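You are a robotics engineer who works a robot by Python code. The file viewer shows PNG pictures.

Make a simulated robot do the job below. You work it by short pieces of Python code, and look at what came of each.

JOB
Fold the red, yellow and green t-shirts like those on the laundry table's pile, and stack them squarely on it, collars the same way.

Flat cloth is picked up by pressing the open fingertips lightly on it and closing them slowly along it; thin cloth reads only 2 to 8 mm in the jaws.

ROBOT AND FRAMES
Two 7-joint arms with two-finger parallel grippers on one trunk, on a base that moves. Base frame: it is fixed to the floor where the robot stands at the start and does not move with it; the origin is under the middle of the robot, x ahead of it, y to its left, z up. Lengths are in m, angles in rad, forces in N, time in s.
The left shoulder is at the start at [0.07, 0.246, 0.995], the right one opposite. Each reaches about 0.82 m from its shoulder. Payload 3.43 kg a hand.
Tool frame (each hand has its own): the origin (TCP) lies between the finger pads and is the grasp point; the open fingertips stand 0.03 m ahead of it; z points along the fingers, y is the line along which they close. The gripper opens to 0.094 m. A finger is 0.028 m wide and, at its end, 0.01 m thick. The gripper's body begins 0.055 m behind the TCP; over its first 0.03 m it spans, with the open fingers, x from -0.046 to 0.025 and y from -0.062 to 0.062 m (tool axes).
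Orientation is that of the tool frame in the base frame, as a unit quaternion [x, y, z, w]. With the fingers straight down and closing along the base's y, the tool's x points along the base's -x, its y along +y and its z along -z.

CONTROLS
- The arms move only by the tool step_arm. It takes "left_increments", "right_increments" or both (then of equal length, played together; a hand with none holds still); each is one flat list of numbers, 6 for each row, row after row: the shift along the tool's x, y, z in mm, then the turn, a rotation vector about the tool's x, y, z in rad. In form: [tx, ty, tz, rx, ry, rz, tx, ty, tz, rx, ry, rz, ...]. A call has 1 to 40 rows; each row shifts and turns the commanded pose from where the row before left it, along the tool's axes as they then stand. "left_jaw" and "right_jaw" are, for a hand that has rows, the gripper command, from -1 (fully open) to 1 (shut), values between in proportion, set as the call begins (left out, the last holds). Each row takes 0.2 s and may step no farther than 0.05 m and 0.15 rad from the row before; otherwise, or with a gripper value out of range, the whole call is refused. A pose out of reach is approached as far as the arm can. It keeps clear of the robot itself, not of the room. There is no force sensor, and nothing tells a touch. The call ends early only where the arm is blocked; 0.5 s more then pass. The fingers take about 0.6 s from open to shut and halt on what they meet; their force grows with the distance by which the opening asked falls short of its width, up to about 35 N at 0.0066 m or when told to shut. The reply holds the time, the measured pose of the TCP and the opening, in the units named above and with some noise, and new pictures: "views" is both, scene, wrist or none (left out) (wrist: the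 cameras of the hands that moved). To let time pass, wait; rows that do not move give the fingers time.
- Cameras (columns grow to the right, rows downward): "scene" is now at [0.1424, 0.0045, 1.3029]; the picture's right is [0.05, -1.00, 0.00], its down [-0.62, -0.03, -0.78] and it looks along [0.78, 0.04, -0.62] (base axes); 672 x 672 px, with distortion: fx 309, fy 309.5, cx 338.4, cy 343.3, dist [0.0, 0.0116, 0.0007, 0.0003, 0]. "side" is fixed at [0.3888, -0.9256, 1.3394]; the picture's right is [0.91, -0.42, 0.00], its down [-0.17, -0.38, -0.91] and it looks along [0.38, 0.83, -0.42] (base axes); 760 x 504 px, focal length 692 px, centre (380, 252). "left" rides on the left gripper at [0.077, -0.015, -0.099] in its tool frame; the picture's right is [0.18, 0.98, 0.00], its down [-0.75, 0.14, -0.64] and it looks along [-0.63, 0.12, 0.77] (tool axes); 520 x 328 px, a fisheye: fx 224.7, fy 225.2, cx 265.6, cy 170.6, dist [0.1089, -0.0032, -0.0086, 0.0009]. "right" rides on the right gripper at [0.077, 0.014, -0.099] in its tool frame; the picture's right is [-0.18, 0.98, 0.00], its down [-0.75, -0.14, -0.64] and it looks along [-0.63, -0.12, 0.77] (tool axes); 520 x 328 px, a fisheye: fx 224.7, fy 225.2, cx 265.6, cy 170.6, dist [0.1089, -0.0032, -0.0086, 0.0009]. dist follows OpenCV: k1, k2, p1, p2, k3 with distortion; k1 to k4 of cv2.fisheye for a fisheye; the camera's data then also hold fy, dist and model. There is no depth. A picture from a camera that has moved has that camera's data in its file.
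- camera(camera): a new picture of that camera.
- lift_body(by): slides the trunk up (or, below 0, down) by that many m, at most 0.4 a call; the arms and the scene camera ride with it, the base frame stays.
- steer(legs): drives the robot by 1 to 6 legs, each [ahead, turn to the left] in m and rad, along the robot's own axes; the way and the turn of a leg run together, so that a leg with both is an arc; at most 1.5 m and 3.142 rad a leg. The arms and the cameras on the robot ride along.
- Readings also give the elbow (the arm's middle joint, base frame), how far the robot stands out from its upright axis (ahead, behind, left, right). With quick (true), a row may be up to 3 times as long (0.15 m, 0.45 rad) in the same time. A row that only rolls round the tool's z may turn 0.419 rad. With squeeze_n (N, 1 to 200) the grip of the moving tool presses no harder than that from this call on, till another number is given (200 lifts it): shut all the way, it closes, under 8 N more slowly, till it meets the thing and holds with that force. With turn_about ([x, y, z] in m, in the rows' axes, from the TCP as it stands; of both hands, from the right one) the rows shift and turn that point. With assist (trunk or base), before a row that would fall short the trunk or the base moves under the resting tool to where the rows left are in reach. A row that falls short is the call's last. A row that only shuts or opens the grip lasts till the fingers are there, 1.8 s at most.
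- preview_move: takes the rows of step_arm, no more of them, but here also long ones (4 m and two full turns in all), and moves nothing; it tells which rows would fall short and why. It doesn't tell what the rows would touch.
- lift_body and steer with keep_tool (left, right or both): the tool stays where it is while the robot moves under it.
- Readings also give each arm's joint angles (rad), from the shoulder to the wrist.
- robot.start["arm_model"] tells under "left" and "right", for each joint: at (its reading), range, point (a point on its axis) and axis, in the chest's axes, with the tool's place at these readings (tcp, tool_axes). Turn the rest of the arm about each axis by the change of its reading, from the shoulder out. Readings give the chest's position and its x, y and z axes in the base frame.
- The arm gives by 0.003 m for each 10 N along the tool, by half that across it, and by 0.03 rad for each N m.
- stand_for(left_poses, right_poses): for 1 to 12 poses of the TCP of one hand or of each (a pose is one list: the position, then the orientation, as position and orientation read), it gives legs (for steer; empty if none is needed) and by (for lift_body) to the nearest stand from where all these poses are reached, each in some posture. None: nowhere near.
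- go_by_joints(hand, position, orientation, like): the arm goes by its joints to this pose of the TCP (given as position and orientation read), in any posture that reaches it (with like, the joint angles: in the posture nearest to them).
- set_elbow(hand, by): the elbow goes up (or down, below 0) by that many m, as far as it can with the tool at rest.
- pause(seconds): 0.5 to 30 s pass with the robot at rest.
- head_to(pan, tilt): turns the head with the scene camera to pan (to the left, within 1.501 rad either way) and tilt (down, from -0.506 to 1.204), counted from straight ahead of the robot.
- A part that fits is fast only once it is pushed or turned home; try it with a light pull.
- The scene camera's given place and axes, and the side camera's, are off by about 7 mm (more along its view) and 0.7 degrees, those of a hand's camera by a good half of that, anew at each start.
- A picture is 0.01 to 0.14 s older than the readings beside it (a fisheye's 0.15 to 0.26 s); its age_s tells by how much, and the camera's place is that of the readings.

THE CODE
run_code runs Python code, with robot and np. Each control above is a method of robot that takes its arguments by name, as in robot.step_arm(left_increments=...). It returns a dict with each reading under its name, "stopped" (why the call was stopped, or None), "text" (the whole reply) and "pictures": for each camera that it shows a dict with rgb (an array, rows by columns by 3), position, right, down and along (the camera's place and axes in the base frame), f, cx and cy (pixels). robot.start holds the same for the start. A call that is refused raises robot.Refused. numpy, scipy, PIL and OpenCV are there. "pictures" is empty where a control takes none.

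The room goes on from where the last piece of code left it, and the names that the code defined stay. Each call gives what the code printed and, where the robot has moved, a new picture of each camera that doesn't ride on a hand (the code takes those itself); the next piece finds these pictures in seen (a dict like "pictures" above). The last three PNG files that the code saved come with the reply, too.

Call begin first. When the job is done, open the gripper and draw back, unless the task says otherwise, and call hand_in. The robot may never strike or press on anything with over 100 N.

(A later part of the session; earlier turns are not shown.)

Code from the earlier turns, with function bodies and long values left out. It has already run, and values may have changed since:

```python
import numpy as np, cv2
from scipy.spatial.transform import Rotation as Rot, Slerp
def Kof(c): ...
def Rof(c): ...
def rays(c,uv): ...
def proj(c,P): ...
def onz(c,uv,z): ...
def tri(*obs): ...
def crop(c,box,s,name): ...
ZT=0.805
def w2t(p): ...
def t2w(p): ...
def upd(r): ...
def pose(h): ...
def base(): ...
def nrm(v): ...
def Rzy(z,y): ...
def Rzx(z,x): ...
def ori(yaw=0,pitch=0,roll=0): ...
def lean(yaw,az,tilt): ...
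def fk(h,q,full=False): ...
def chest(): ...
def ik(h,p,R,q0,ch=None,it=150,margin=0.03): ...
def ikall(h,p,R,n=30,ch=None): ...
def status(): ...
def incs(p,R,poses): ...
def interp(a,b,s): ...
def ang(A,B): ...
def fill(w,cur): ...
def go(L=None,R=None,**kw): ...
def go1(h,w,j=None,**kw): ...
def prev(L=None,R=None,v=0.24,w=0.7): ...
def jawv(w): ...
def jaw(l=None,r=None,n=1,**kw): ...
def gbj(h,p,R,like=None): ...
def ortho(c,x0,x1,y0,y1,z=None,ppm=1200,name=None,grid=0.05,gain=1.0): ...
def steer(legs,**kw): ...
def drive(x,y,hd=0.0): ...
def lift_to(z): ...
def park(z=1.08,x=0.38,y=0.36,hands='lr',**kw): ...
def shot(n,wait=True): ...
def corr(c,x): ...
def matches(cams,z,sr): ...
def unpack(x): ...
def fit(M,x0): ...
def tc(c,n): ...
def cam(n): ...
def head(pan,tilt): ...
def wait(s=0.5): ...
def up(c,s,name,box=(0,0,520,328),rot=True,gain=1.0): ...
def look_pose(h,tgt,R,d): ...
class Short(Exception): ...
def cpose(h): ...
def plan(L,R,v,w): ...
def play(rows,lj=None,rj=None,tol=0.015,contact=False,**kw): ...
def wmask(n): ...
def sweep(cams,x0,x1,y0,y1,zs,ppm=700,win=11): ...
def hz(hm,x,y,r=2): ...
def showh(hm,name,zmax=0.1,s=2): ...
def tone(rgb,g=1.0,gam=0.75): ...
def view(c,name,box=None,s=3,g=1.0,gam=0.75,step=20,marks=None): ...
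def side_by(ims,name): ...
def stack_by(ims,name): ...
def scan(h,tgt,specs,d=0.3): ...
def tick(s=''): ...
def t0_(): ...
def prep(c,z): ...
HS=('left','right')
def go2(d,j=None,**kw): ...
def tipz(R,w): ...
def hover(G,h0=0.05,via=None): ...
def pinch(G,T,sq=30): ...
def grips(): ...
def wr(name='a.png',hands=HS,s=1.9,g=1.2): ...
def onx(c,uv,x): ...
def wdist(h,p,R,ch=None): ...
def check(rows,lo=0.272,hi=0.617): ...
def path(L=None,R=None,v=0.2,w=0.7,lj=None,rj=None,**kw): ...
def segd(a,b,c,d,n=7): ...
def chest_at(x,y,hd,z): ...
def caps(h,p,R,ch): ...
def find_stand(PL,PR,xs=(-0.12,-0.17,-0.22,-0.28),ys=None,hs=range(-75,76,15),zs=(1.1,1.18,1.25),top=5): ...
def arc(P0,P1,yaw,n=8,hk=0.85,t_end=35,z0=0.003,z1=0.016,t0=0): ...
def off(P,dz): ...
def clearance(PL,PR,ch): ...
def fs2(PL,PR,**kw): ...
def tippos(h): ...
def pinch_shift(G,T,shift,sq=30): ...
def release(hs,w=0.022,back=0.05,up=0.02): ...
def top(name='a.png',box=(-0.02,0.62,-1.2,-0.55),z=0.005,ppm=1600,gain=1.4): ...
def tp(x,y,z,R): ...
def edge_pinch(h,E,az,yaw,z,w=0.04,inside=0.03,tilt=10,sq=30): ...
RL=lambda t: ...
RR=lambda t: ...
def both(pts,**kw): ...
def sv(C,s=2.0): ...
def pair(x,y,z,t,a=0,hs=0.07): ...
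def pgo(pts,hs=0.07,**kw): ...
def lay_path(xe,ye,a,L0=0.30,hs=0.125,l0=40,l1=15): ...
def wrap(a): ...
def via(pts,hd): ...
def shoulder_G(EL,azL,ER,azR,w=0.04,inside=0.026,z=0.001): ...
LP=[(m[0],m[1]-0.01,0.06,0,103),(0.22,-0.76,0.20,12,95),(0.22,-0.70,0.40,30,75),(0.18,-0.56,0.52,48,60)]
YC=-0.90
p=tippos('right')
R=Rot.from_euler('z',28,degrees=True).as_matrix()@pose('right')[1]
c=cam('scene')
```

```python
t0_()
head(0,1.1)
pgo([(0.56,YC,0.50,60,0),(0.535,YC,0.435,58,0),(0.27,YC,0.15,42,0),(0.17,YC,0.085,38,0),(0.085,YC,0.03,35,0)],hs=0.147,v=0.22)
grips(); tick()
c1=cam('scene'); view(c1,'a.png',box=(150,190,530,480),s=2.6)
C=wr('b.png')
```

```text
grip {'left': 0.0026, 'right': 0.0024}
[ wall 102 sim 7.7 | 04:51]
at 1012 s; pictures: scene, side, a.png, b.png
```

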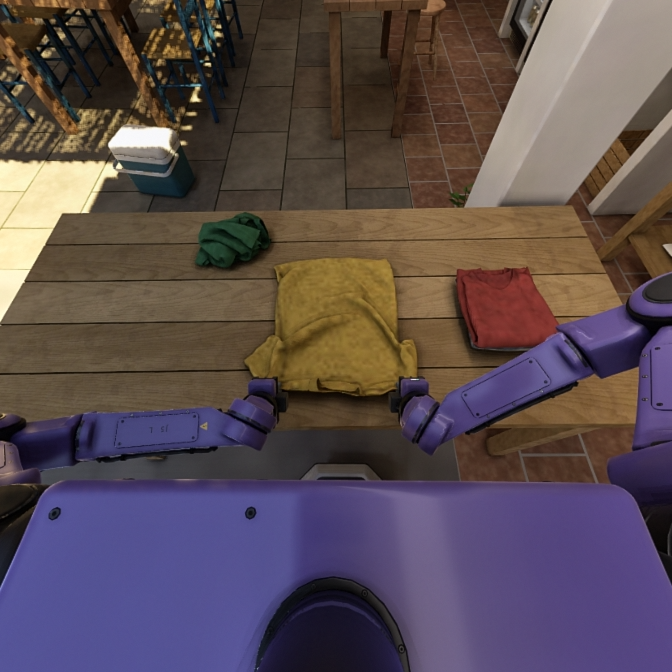

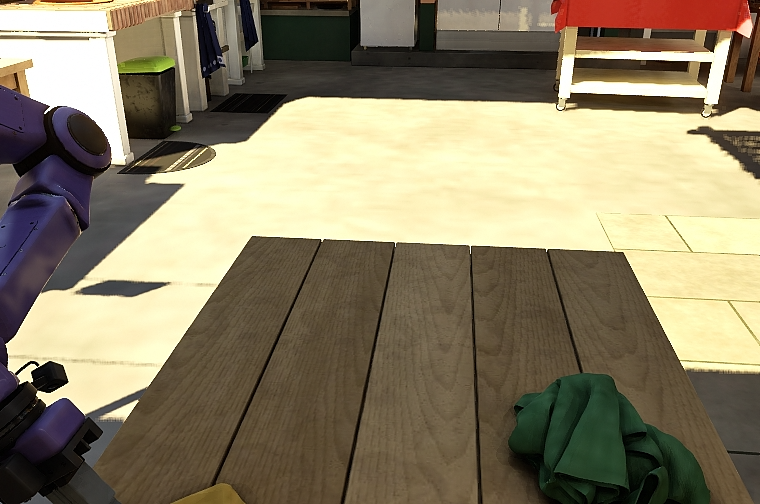

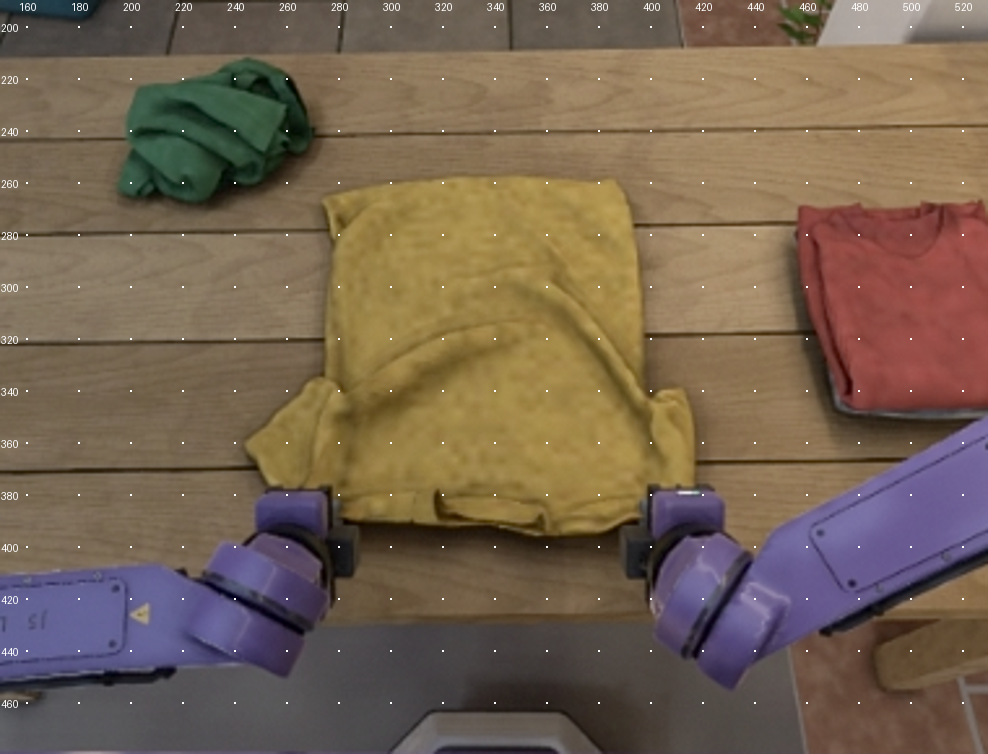

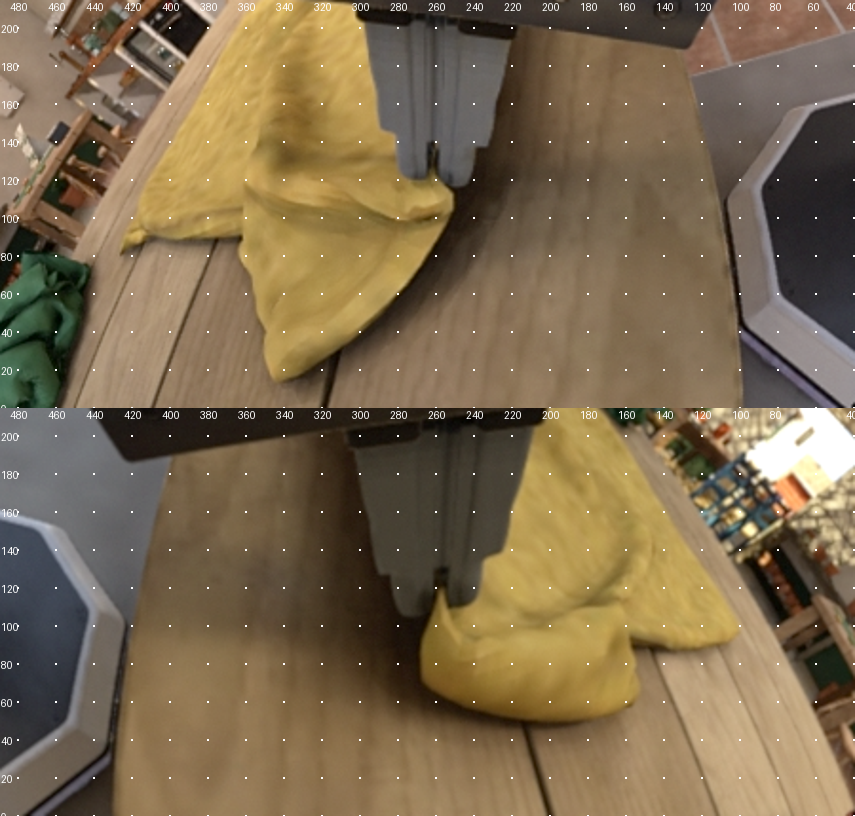

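```python
t0_()
pgo([(0.075,YC,0.02,35,0)],hs=0.149,v=0.1)
jaw(l=jawv(0.025),r=jawv(0.025),n=3)
path(L=[([0.045,YC+0.15,0.885],lean(-90,0,25))],R=[([0.045,YC-0.15,0.885],lean(90,0,25))],v=0.15)
path(L=[([0.16,YC+0.33,1.0],lean(-90,0,0))],R=[([0.16,YC-0.33,1.0],lean(90,0,0))],v=0.24)
tick()
c=top('a.png',box=(-0.03,0.6,-1.22,-0.57))
```

```text
REACH left [0.271 0.276 0.291 0.313 0.342 0.374]
Traceback (most recent call last):
  File "code137", line 5, in <module>
    path(L=[([0.16,YC+0.33,1.0],lean(-90,0,0))],R=[([0.16,YC-0.33,1.0],lean(90,0,0))],v=0.24)
    ~~~~^^^^^^^^^^^^^^^^^^^^^^^^^^^^^^^^^^^^^^^^^^^^^^^^^^^^^^^^^^^^^^^^^^^^^^^^^^^^^^^^^^^^^
Short
at 1015 s; pictures: scene, side
```

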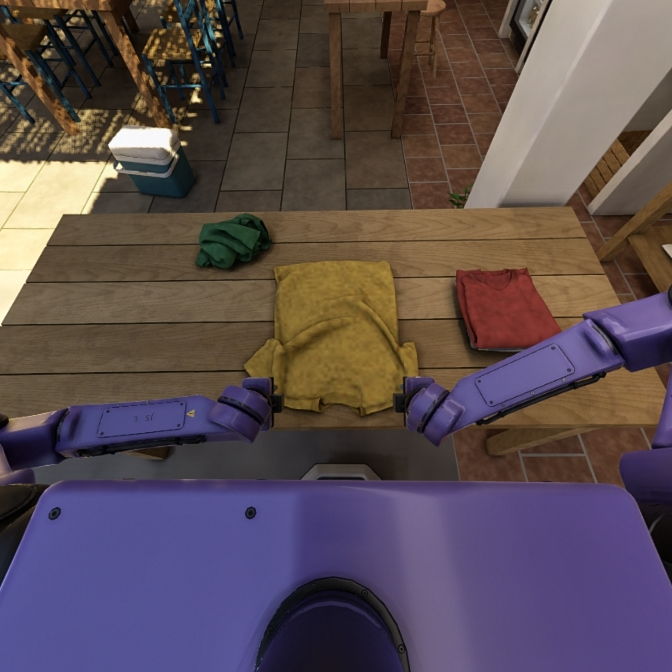

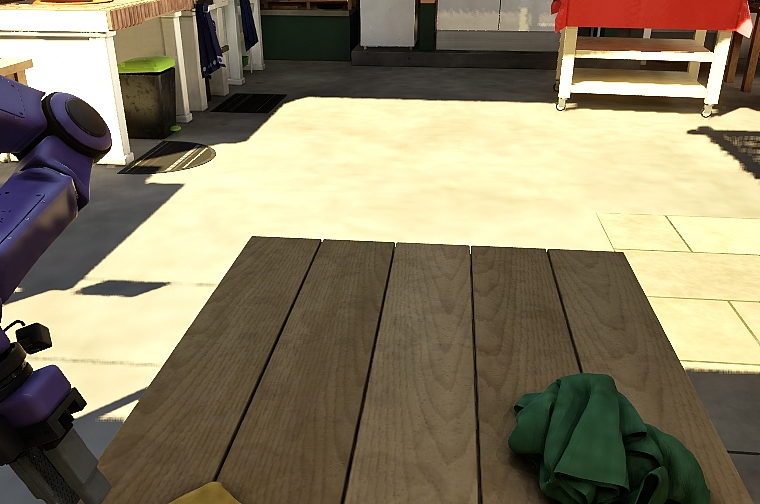

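```python
t0_()
path(L=[([0.08,YC+0.15,0.90],lean(-90,0,15)),([0.16,YC+0.33,1.0],lean(-90,0,0))],R=[([0.08,YC-0.15,0.90],lean(90,0,15)),([0.16,YC-0.33,1.0],lean(90,0,0))],v=0.24)
tick()
c=top('a.png',box=(-0.03,0.6,-1.22,-0.57))
```

```text
[ wall 5 sim 2.0 | 04:52]
at 1017 s; pictures: scene, side, a.png
```

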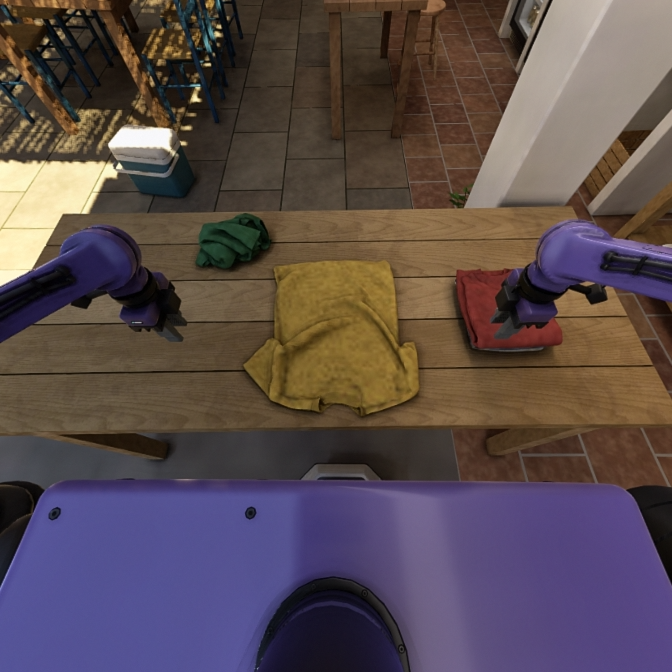

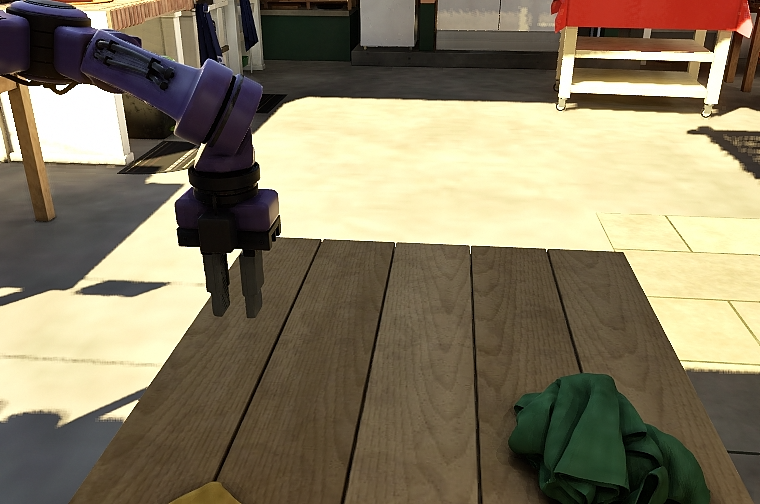

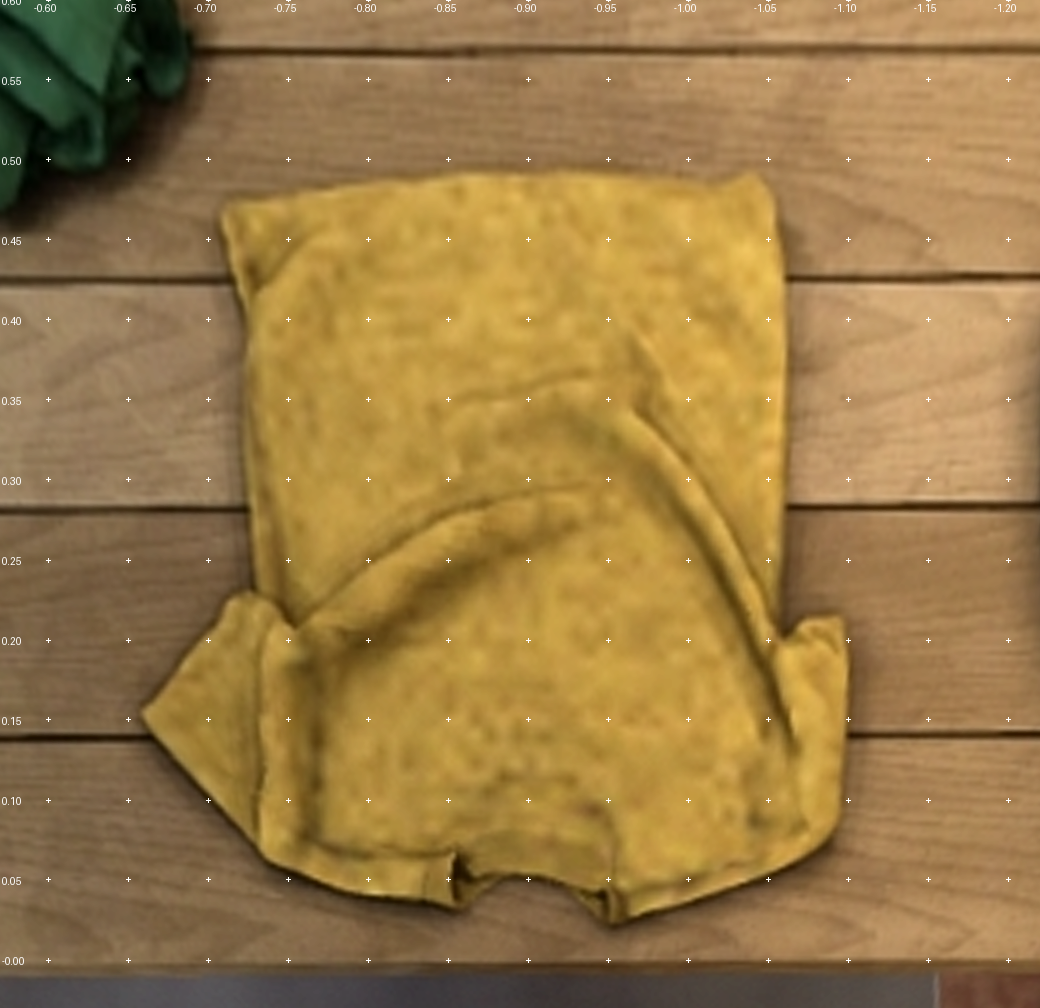

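```python
t0_()
steer([[-0.15,0]])
out=[]
go1('right',([0.08,-1.0,0.96],lean(20,0,0)),j=-1,v=0.24)
for p,R in (([0.10,-0.905,0.885],lean(10,0,0)),([0.085,-0.905,0.865],lean(10,10,30))):
    go1('right',(p,R),v=0.2); wait(); out.append(cam('right'))
stack_by([view(c,None,box=(120,0,420,150),s=3.5) for c in out],'a.png')
ortho(out[0],-0.01,0.15,-1.06,-0.75,z=ZT+0.008,ppm=3200,name='b.png',gain=1.2)
status(); tick()
```

```text
L [ 0.008  -0.5691  1.    ] z [ 0.  0. -1.] y [ 1. -0.  0.] grip 0.0254 q [ 1.02  1.36  1.96  2.07 -1.18 -1.79 -0.31] elb [-0.26 -0.38  1.22]
R [ 0.0857 -0.9052  0.8651] z [ 0.49  0.08 -0.87] y [-0.17  0.99 -0.  ] grip 0.0939 q [ 1.92 -0.26  0.44  1.64 -2.   -0.55  2.35] elb [-0.08 -1.06  1.33]
base [-0.4196 -0.8958 -0.013 ] chest z 1.2579 t 1024.8
[ wall 15 sim 8.3 | 04:53]
at 1025 s; pictures: scene, side, a.png, b.png
```

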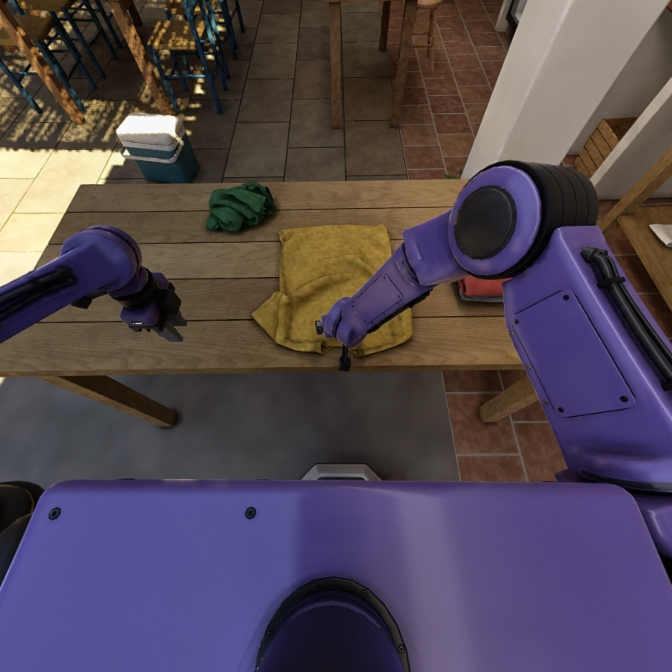

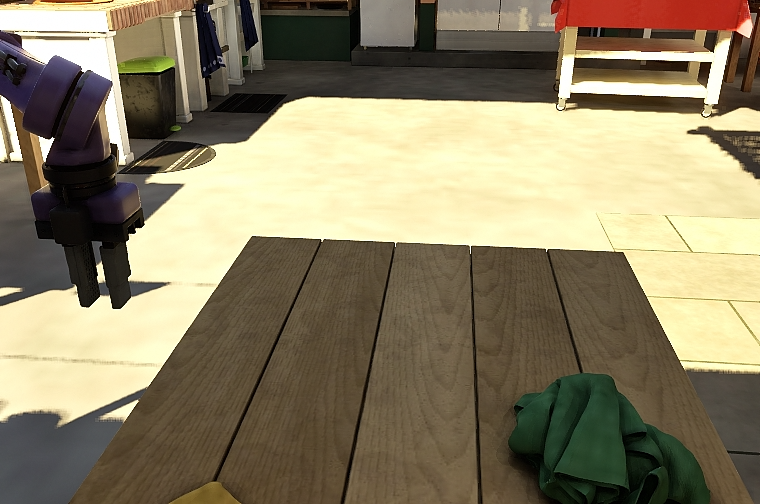

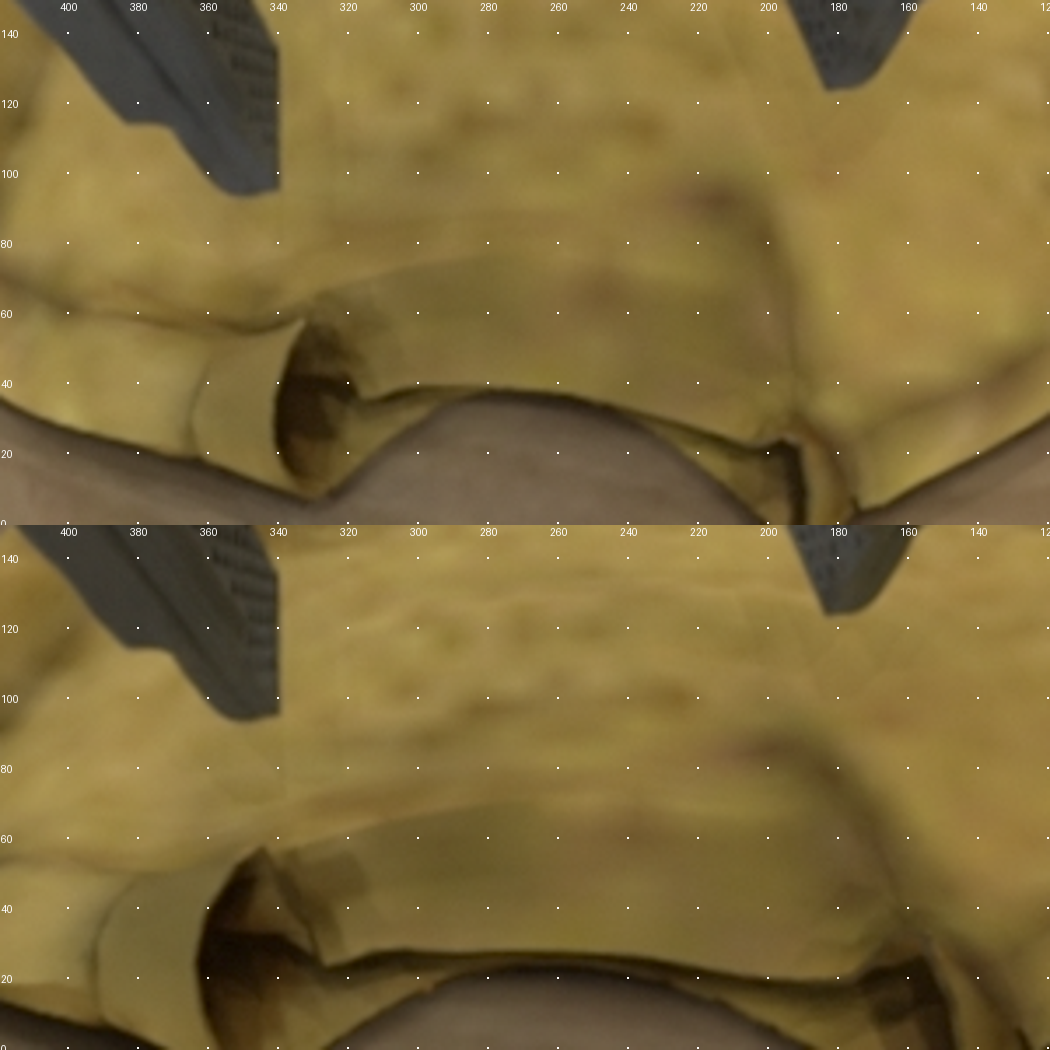

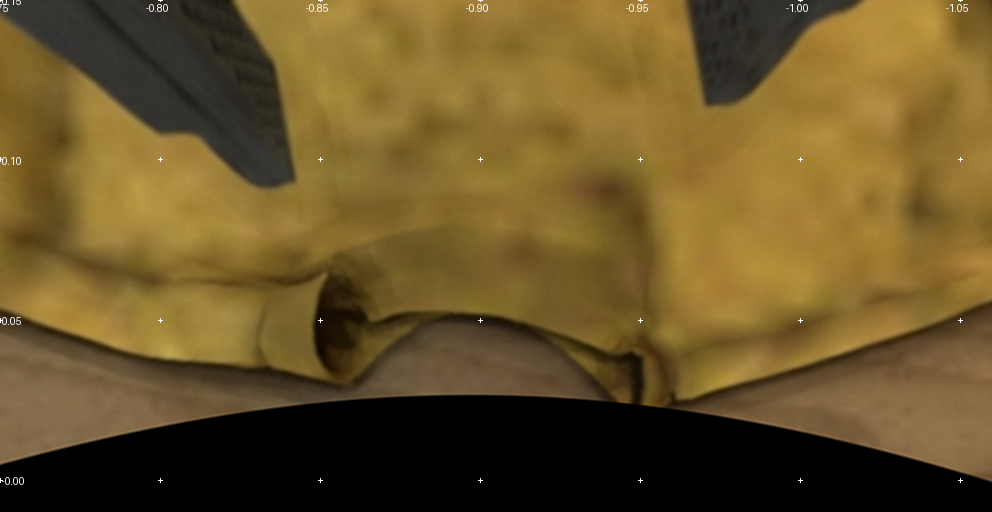

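```python
t0_()
for nm,o in (('ltip',[(out[0],(332,58)),(out[1],(344,57))]),('Acorner',[(out[0],(317,35)),(out[1],(326,24))]),('rtip',[(out[0],(194,24)),(out[1],(156,26))])):
    p,e=tri(*o); print(nm,(p-[0,0,ZT]).round(4),np.round(e,4))
go1('right',([0.08,-0.93,0.96],lean(10,0,0)),v=0.24)
V=[]
for p in ([0.10,-0.85,0.95],[0.10,-0.92,0.95],[0.13,-1.0,0.95],[0.17,-1.05,0.95]):
    go1('right',(p,lean(10,0,0)),v=0.24); wait(); V.append(cam('right'))
hm=sweep(V,0.0,0.2,-1.12,-0.70,ZT+np.arange(0,0.04,0.0015),ppm=1000); showh(hm,'a.png',zmax=0.035,s=2)
ortho(V[3],0.0,0.26,-1.16,-0.9,z=ZT+0.008,ppm=3000,name='b.png',gain=1.2)
tick()
```

```text
ltip [ 0.0621 -0.8562  0.0202] [0.0001 0.0001]
Acorner [ 0.0491 -0.8659  0.0088] [0.0007 0.0007]
rtip [ 0.0392 -0.9484  0.0143] [0.0014 0.0014]
[ wall 18 sim 8.1 | 04:54]
at 1033 s; pictures: scene, side, a.png, b.png
```

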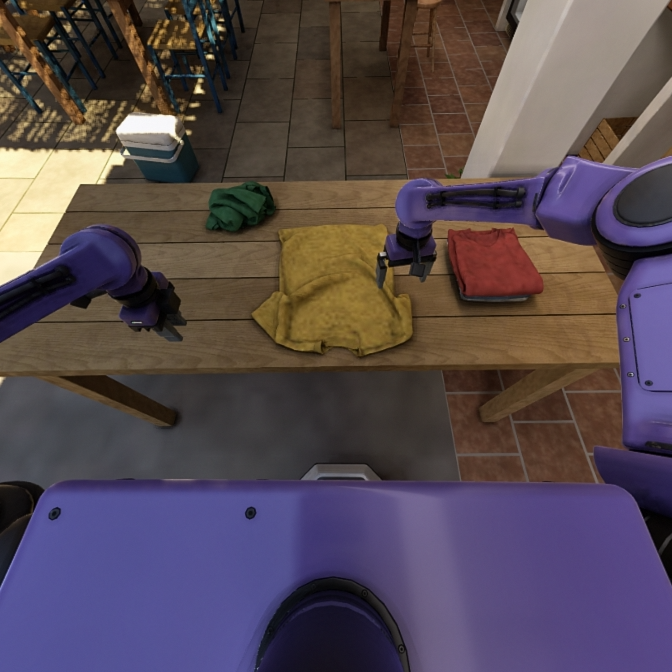

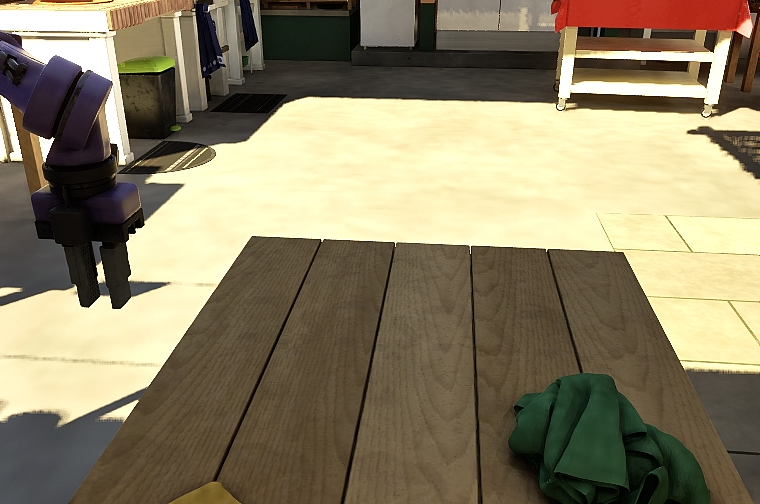

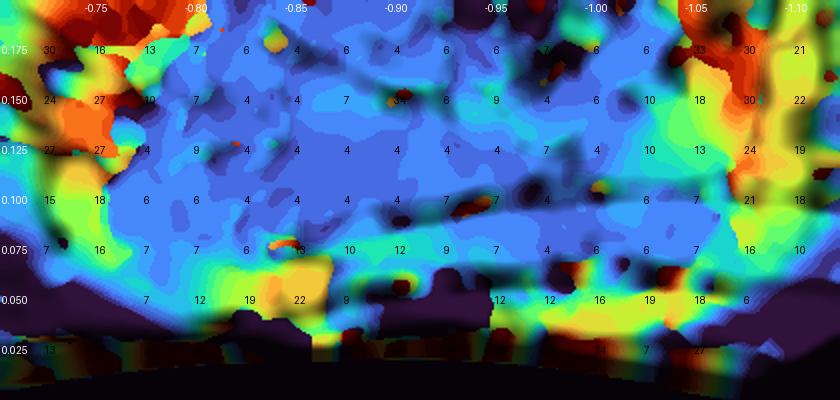

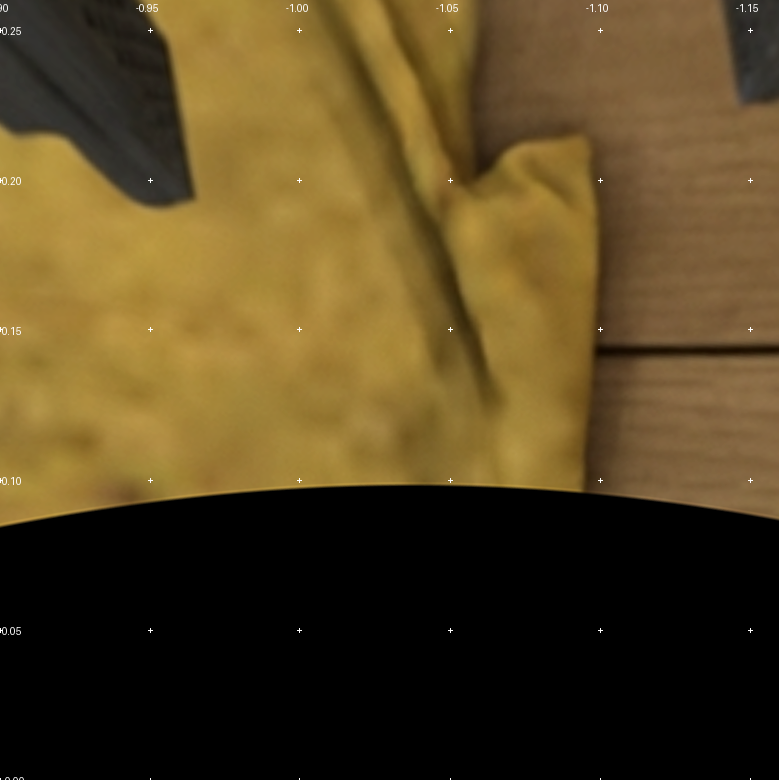

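```python
t0_()
go1('right',([0.12,-1.05,0.97],lean(90,0,0)),j=1,v=0.24)
path(L=[tp(0.10,-0.818,0.08,lean(-90,0,20))],R=[tp(0.10,-0.99,0.08,lean(90,0,20))],lj=1,rj=1,v=0.24)
pgo([(0.092,-0.904,0.03,20,0)],hs=0.086,v=0.12)
pgo([(0.088,-0.904,0.009,20,0)],hs=0.086,v=0.08)
print(tippos('left'),tippos('right'))
pgo([(0.03,-0.904,0.009,20,0),(0.005,-0.904,0.010,20,0),(0.0,-0.904,0.05,20,0)],hs=0.088,v=0.07)
path(L=[([0.08,YC+0.3,1.0],lean(-90,0,0))],R=[([0.08,YC-0.3,1.0],lean(90,0,0))],v=0.24)
tick()
c=top('a.png',box=(-0.05,0.58,-1.22,-0.57))
```

```text
[ 0.0876 -0.8173  0.8102] [ 0.0881 -0.9887  0.809 ]
[ wall 32 sim 11.4 | 04:55]
at 1044 s; pictures: scene, side, a.png
```

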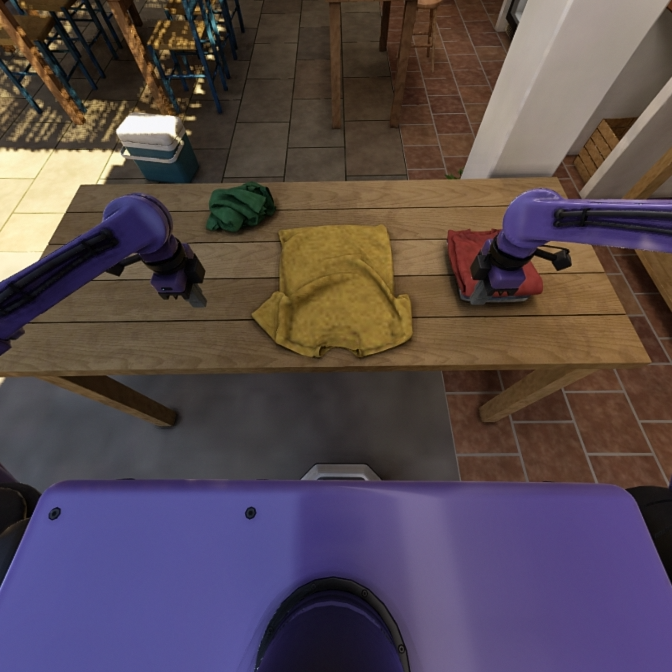

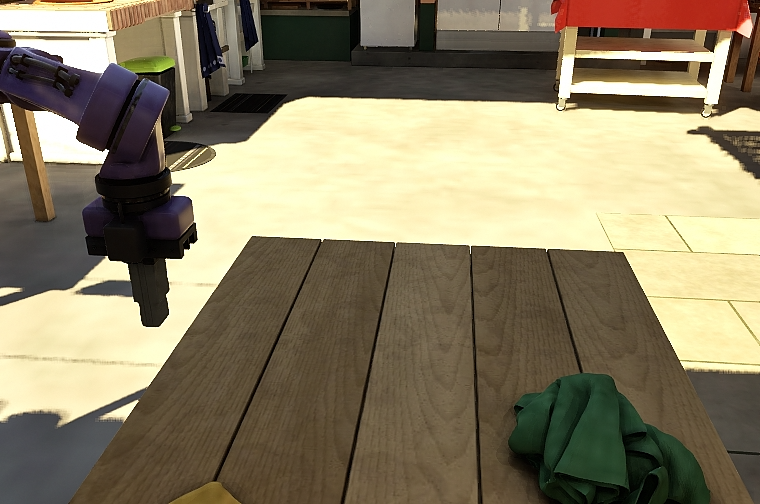

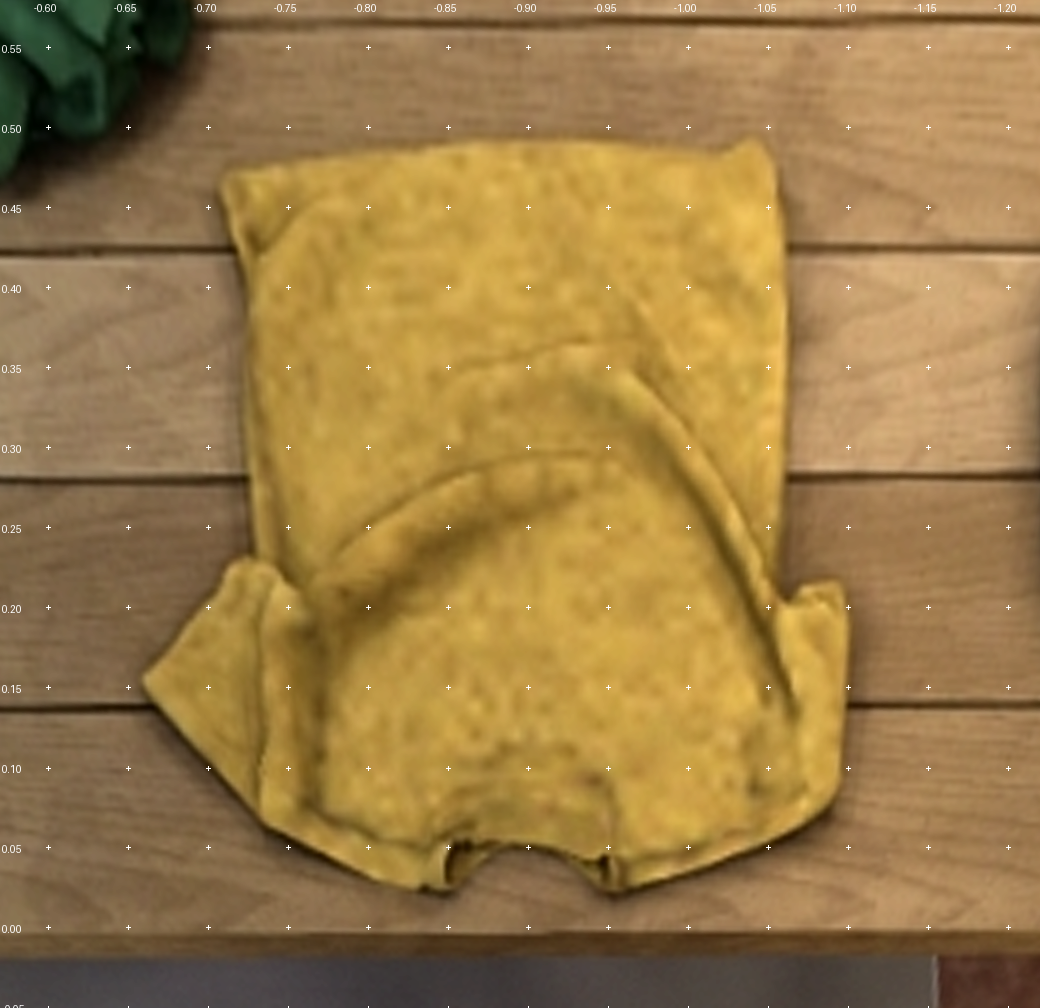

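```python
t0_()
c1=edge_pinch('right',(0.051,-0.903),0,90,0.004,w=0.04,inside=0.03,tilt=0)
p=tippos('right'); print(p)
go1('right',[tp(p[0]-0.005,p[1],0.015,lean(90,0,10)),tp(0.01,p[1],0.016,lean(90,0,25))],v=0.08)
grips(); wr('b.png',hands=('right',),s=2.4)
c=top('a.png',box=(-0.05,0.58,-1.22,-0.57)); tick()
```

```text
grip {'left': 0.0002, 'right': 0.0022}
[ 0.0569 -0.903   0.8043]
grip {'left': 0.0002, 'right': 0.002}
[ wall 46 sim 6.9 | 04:56]
at 1051 s; pictures: scene, side, b.png, a.png
```

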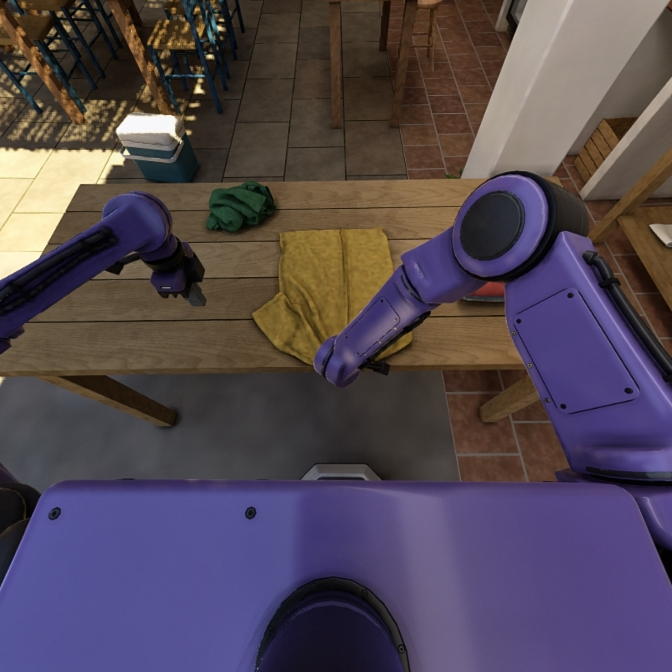

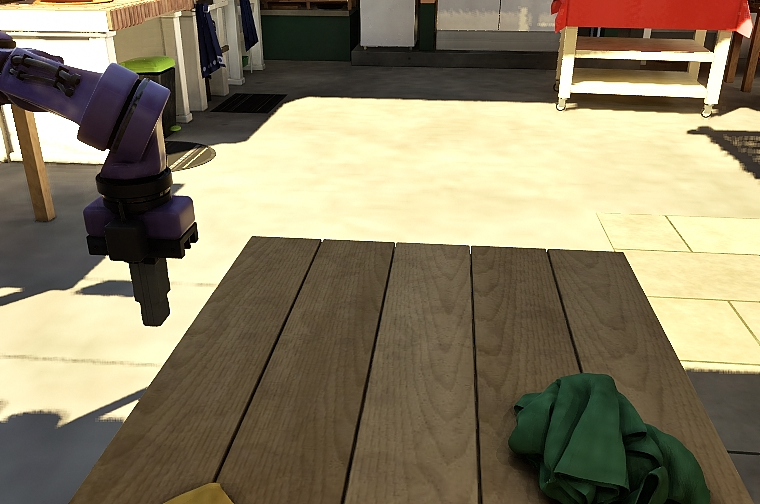

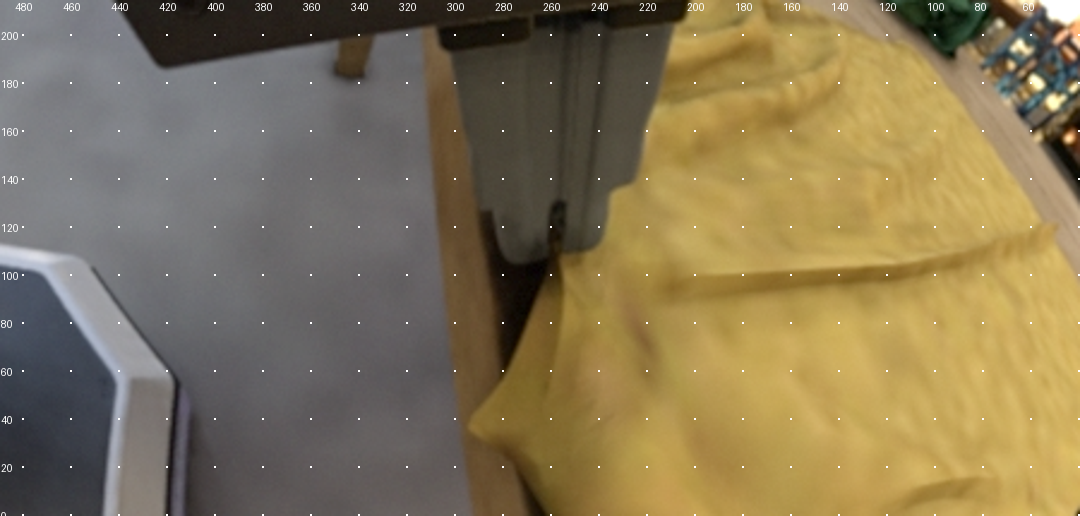

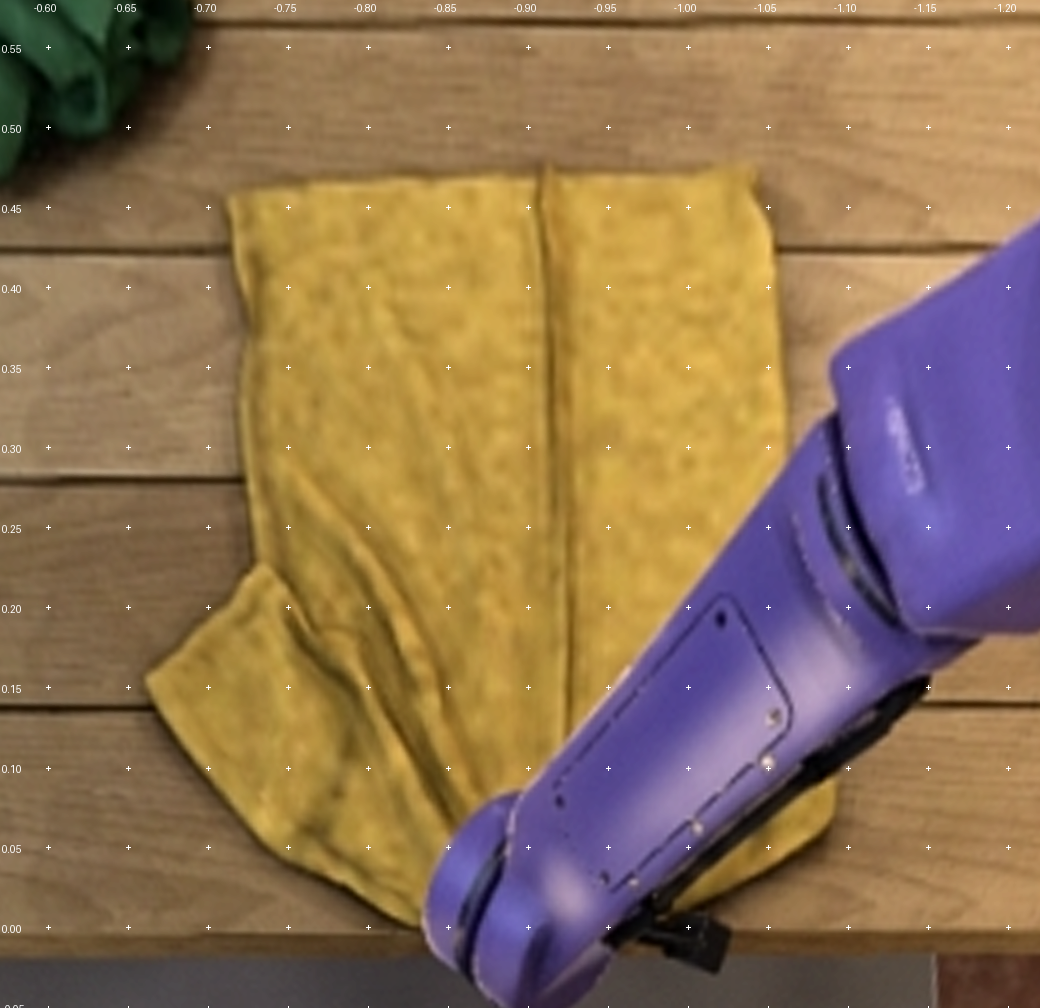

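```python
t0_()
go1('right',tp(0.017,p[1],0.014,lean(90,0,25)),v=0.06)
jaw(r=jawv(0.02),n=3)
go1('right',[tp(0.0,p[1],0.06,lean(90,0,20)),([0.08,YC-0.3,1.0],lean(90,0,0))],v=0.24)
c=top('a.png',box=(-0.05,0.58,-1.22,-0.57)); tick()
```

```text
[ wall 31 sim 4.7 | 04:57]
at 1056 s; pictures: scene, side, a.png
```

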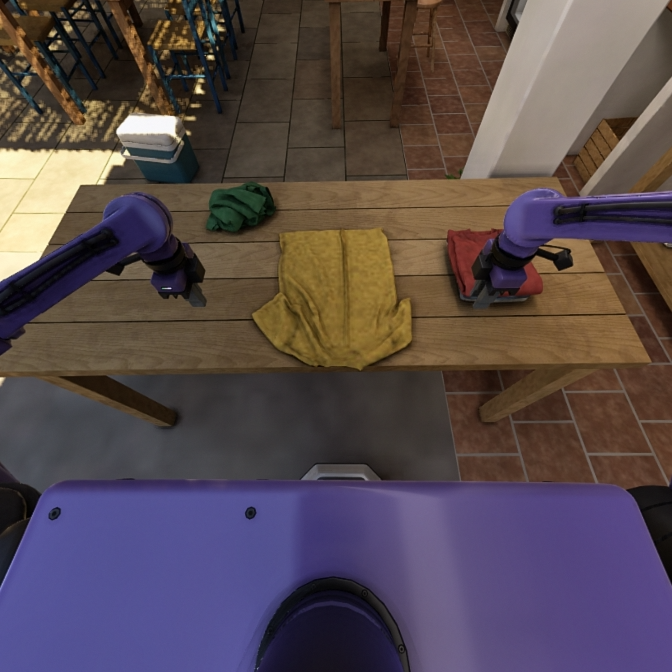

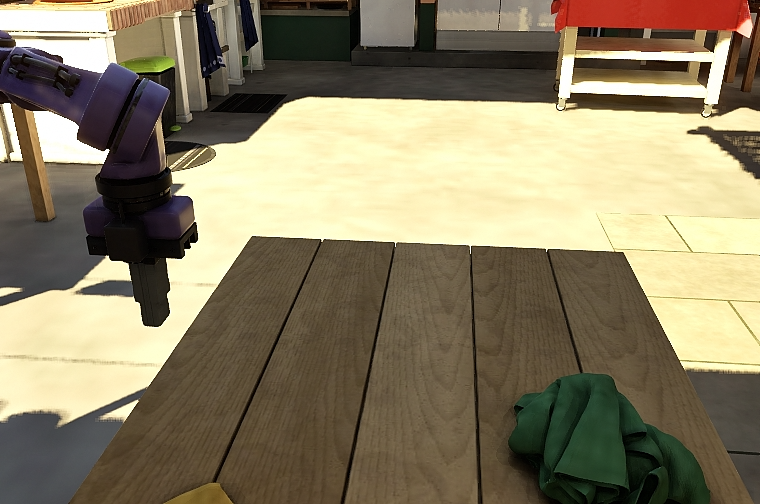

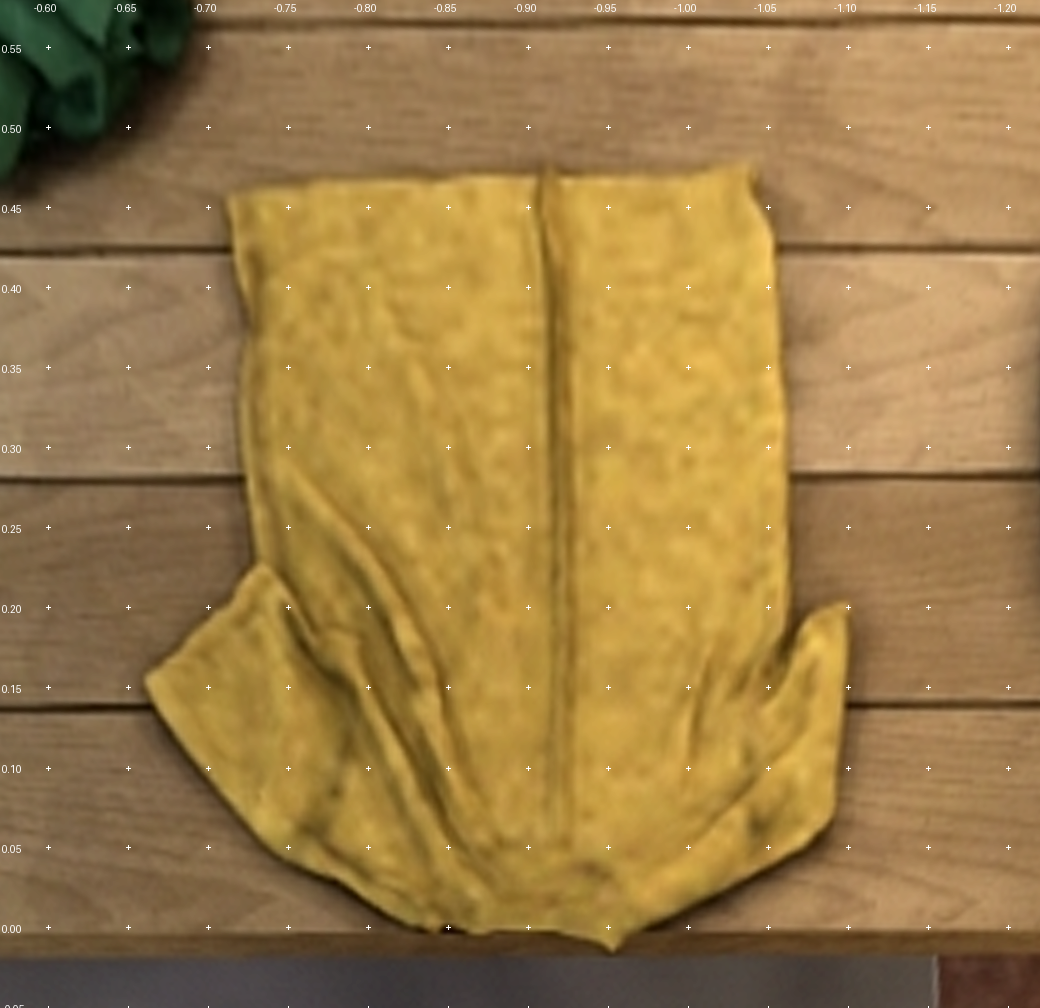

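```python
t0_()
steer([[0.145,0]]); print(base())
G,S=shoulder_G((0.043,-0.750),-22,(0.041,-1.051),22,w=0.038,inside=0.025)
T=hover(G,0.06,via=0.95); wait()
C={h:cam(h) for h in HS}
stack_by([view(C[h],None,s=2.2,marks=[np.r_[T[h][:2],ZT+0.004]]) for h in HS],'a.png')
status(); tick()
```

```text
[-0.2771 -0.8995 -0.012 ]
L [ 0.0495 -0.753   0.8829] z [-0.   -0.01 -1.  ] y [ 0.93 -0.37 -0.  ] grip 0.038 q [ 0.84  0.95  1.67  2.23 -1.67 -1.73 -0.1 ] elb [-0.05 -0.44  1.13]
R [ 0.0451 -1.0487  0.8814] z [ 0.  0. -1.] y [-0.93 -0.37 -0.  ] grip 0.0382 q [ 1.98  0.38  0.51  2.22 -1.63 -0.74 -0.02] elb [ 0.05 -1.24  1.34]
base [-0.2773 -0.8995 -0.012 ] chest z 1.2586 t 1062.6
[ wall 12 sim 6.7 | 04:58]
at 1063 s; pictures: scene, side, a.png
```

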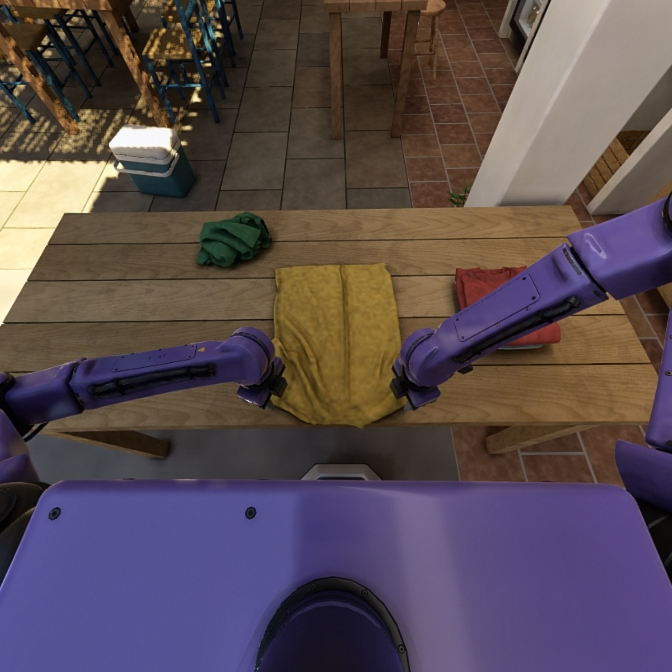

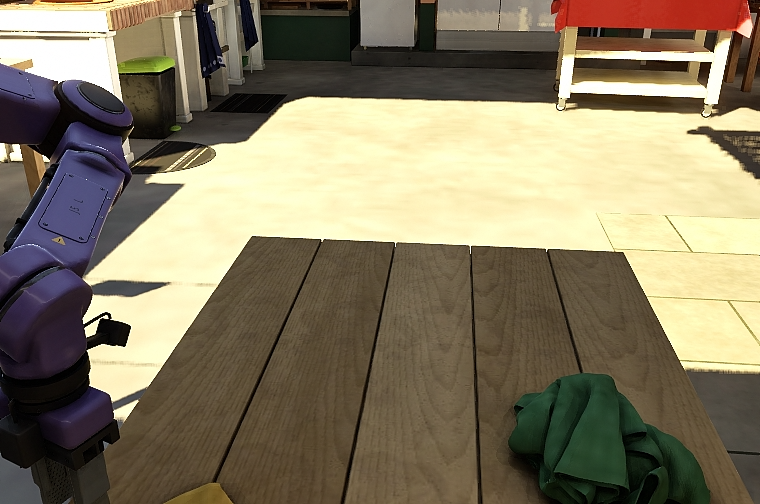

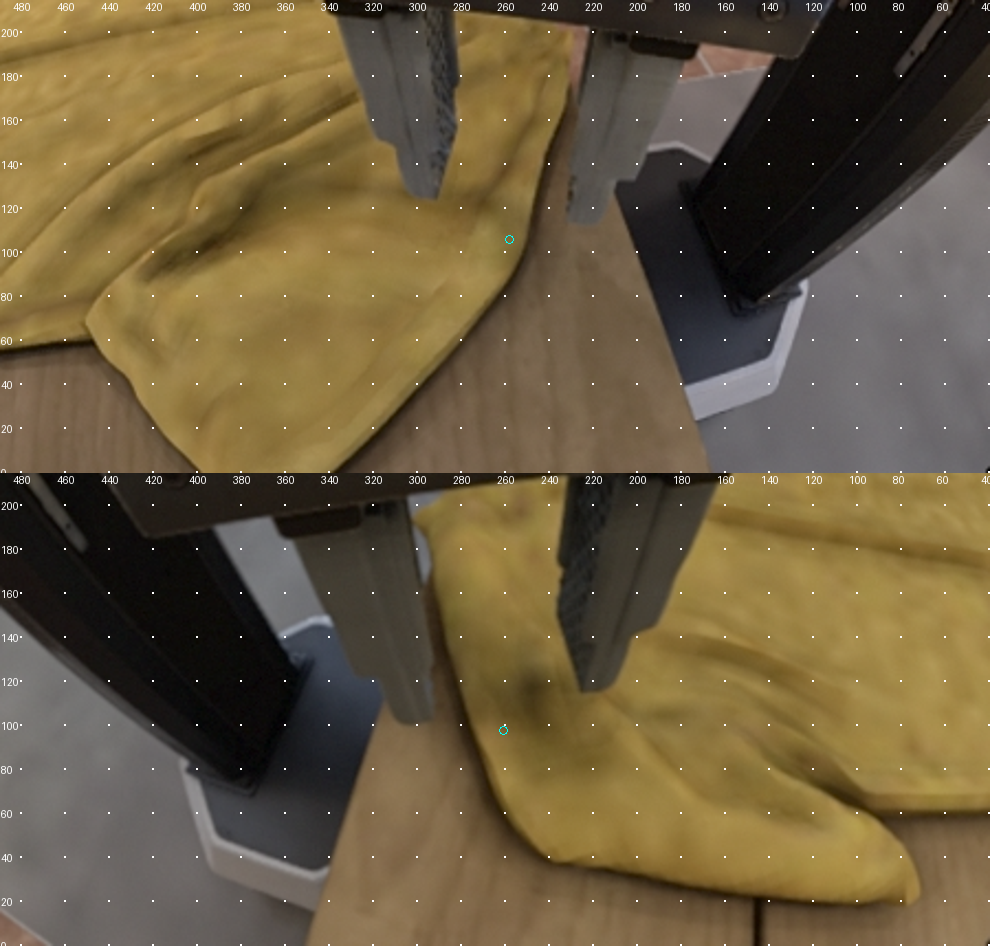

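```python
t0_()
pinch_shift(G,T,S)
pl,pr=tippos('left'),tippos('right'); m=(pl+pr)/2; d=pl-pr; print(m,np.linalg.norm(d)/2)
pgo([(0.07,YC,0.07,5,0),(0.26,YC,0.31,30,0),(0.50,YC,0.51,55,0)],hs=0.151,v=0.24); grips()
wait(1.0); tick()
c=cam('scene'); view(c,'a.png',box=(190,0,490,260),s=3.3)
C=wr('b.png')
```

```text
down {'left': array([ 0.0005, -0.0016,  0.0017]), 'right': array([ 0.001 , -0.0004,  0.0027])}
grip {'left': 0.0024, 'right': 0.0032}
[ 0.0424 -0.9006  0.8019] 0.14968298391902135
grip {'left': 0.0024, 'right': 0.0032}
[ wall 88 sim 7.9 | 05:00]
at 1072 s; pictures: scene, side, a.png, b.png
```

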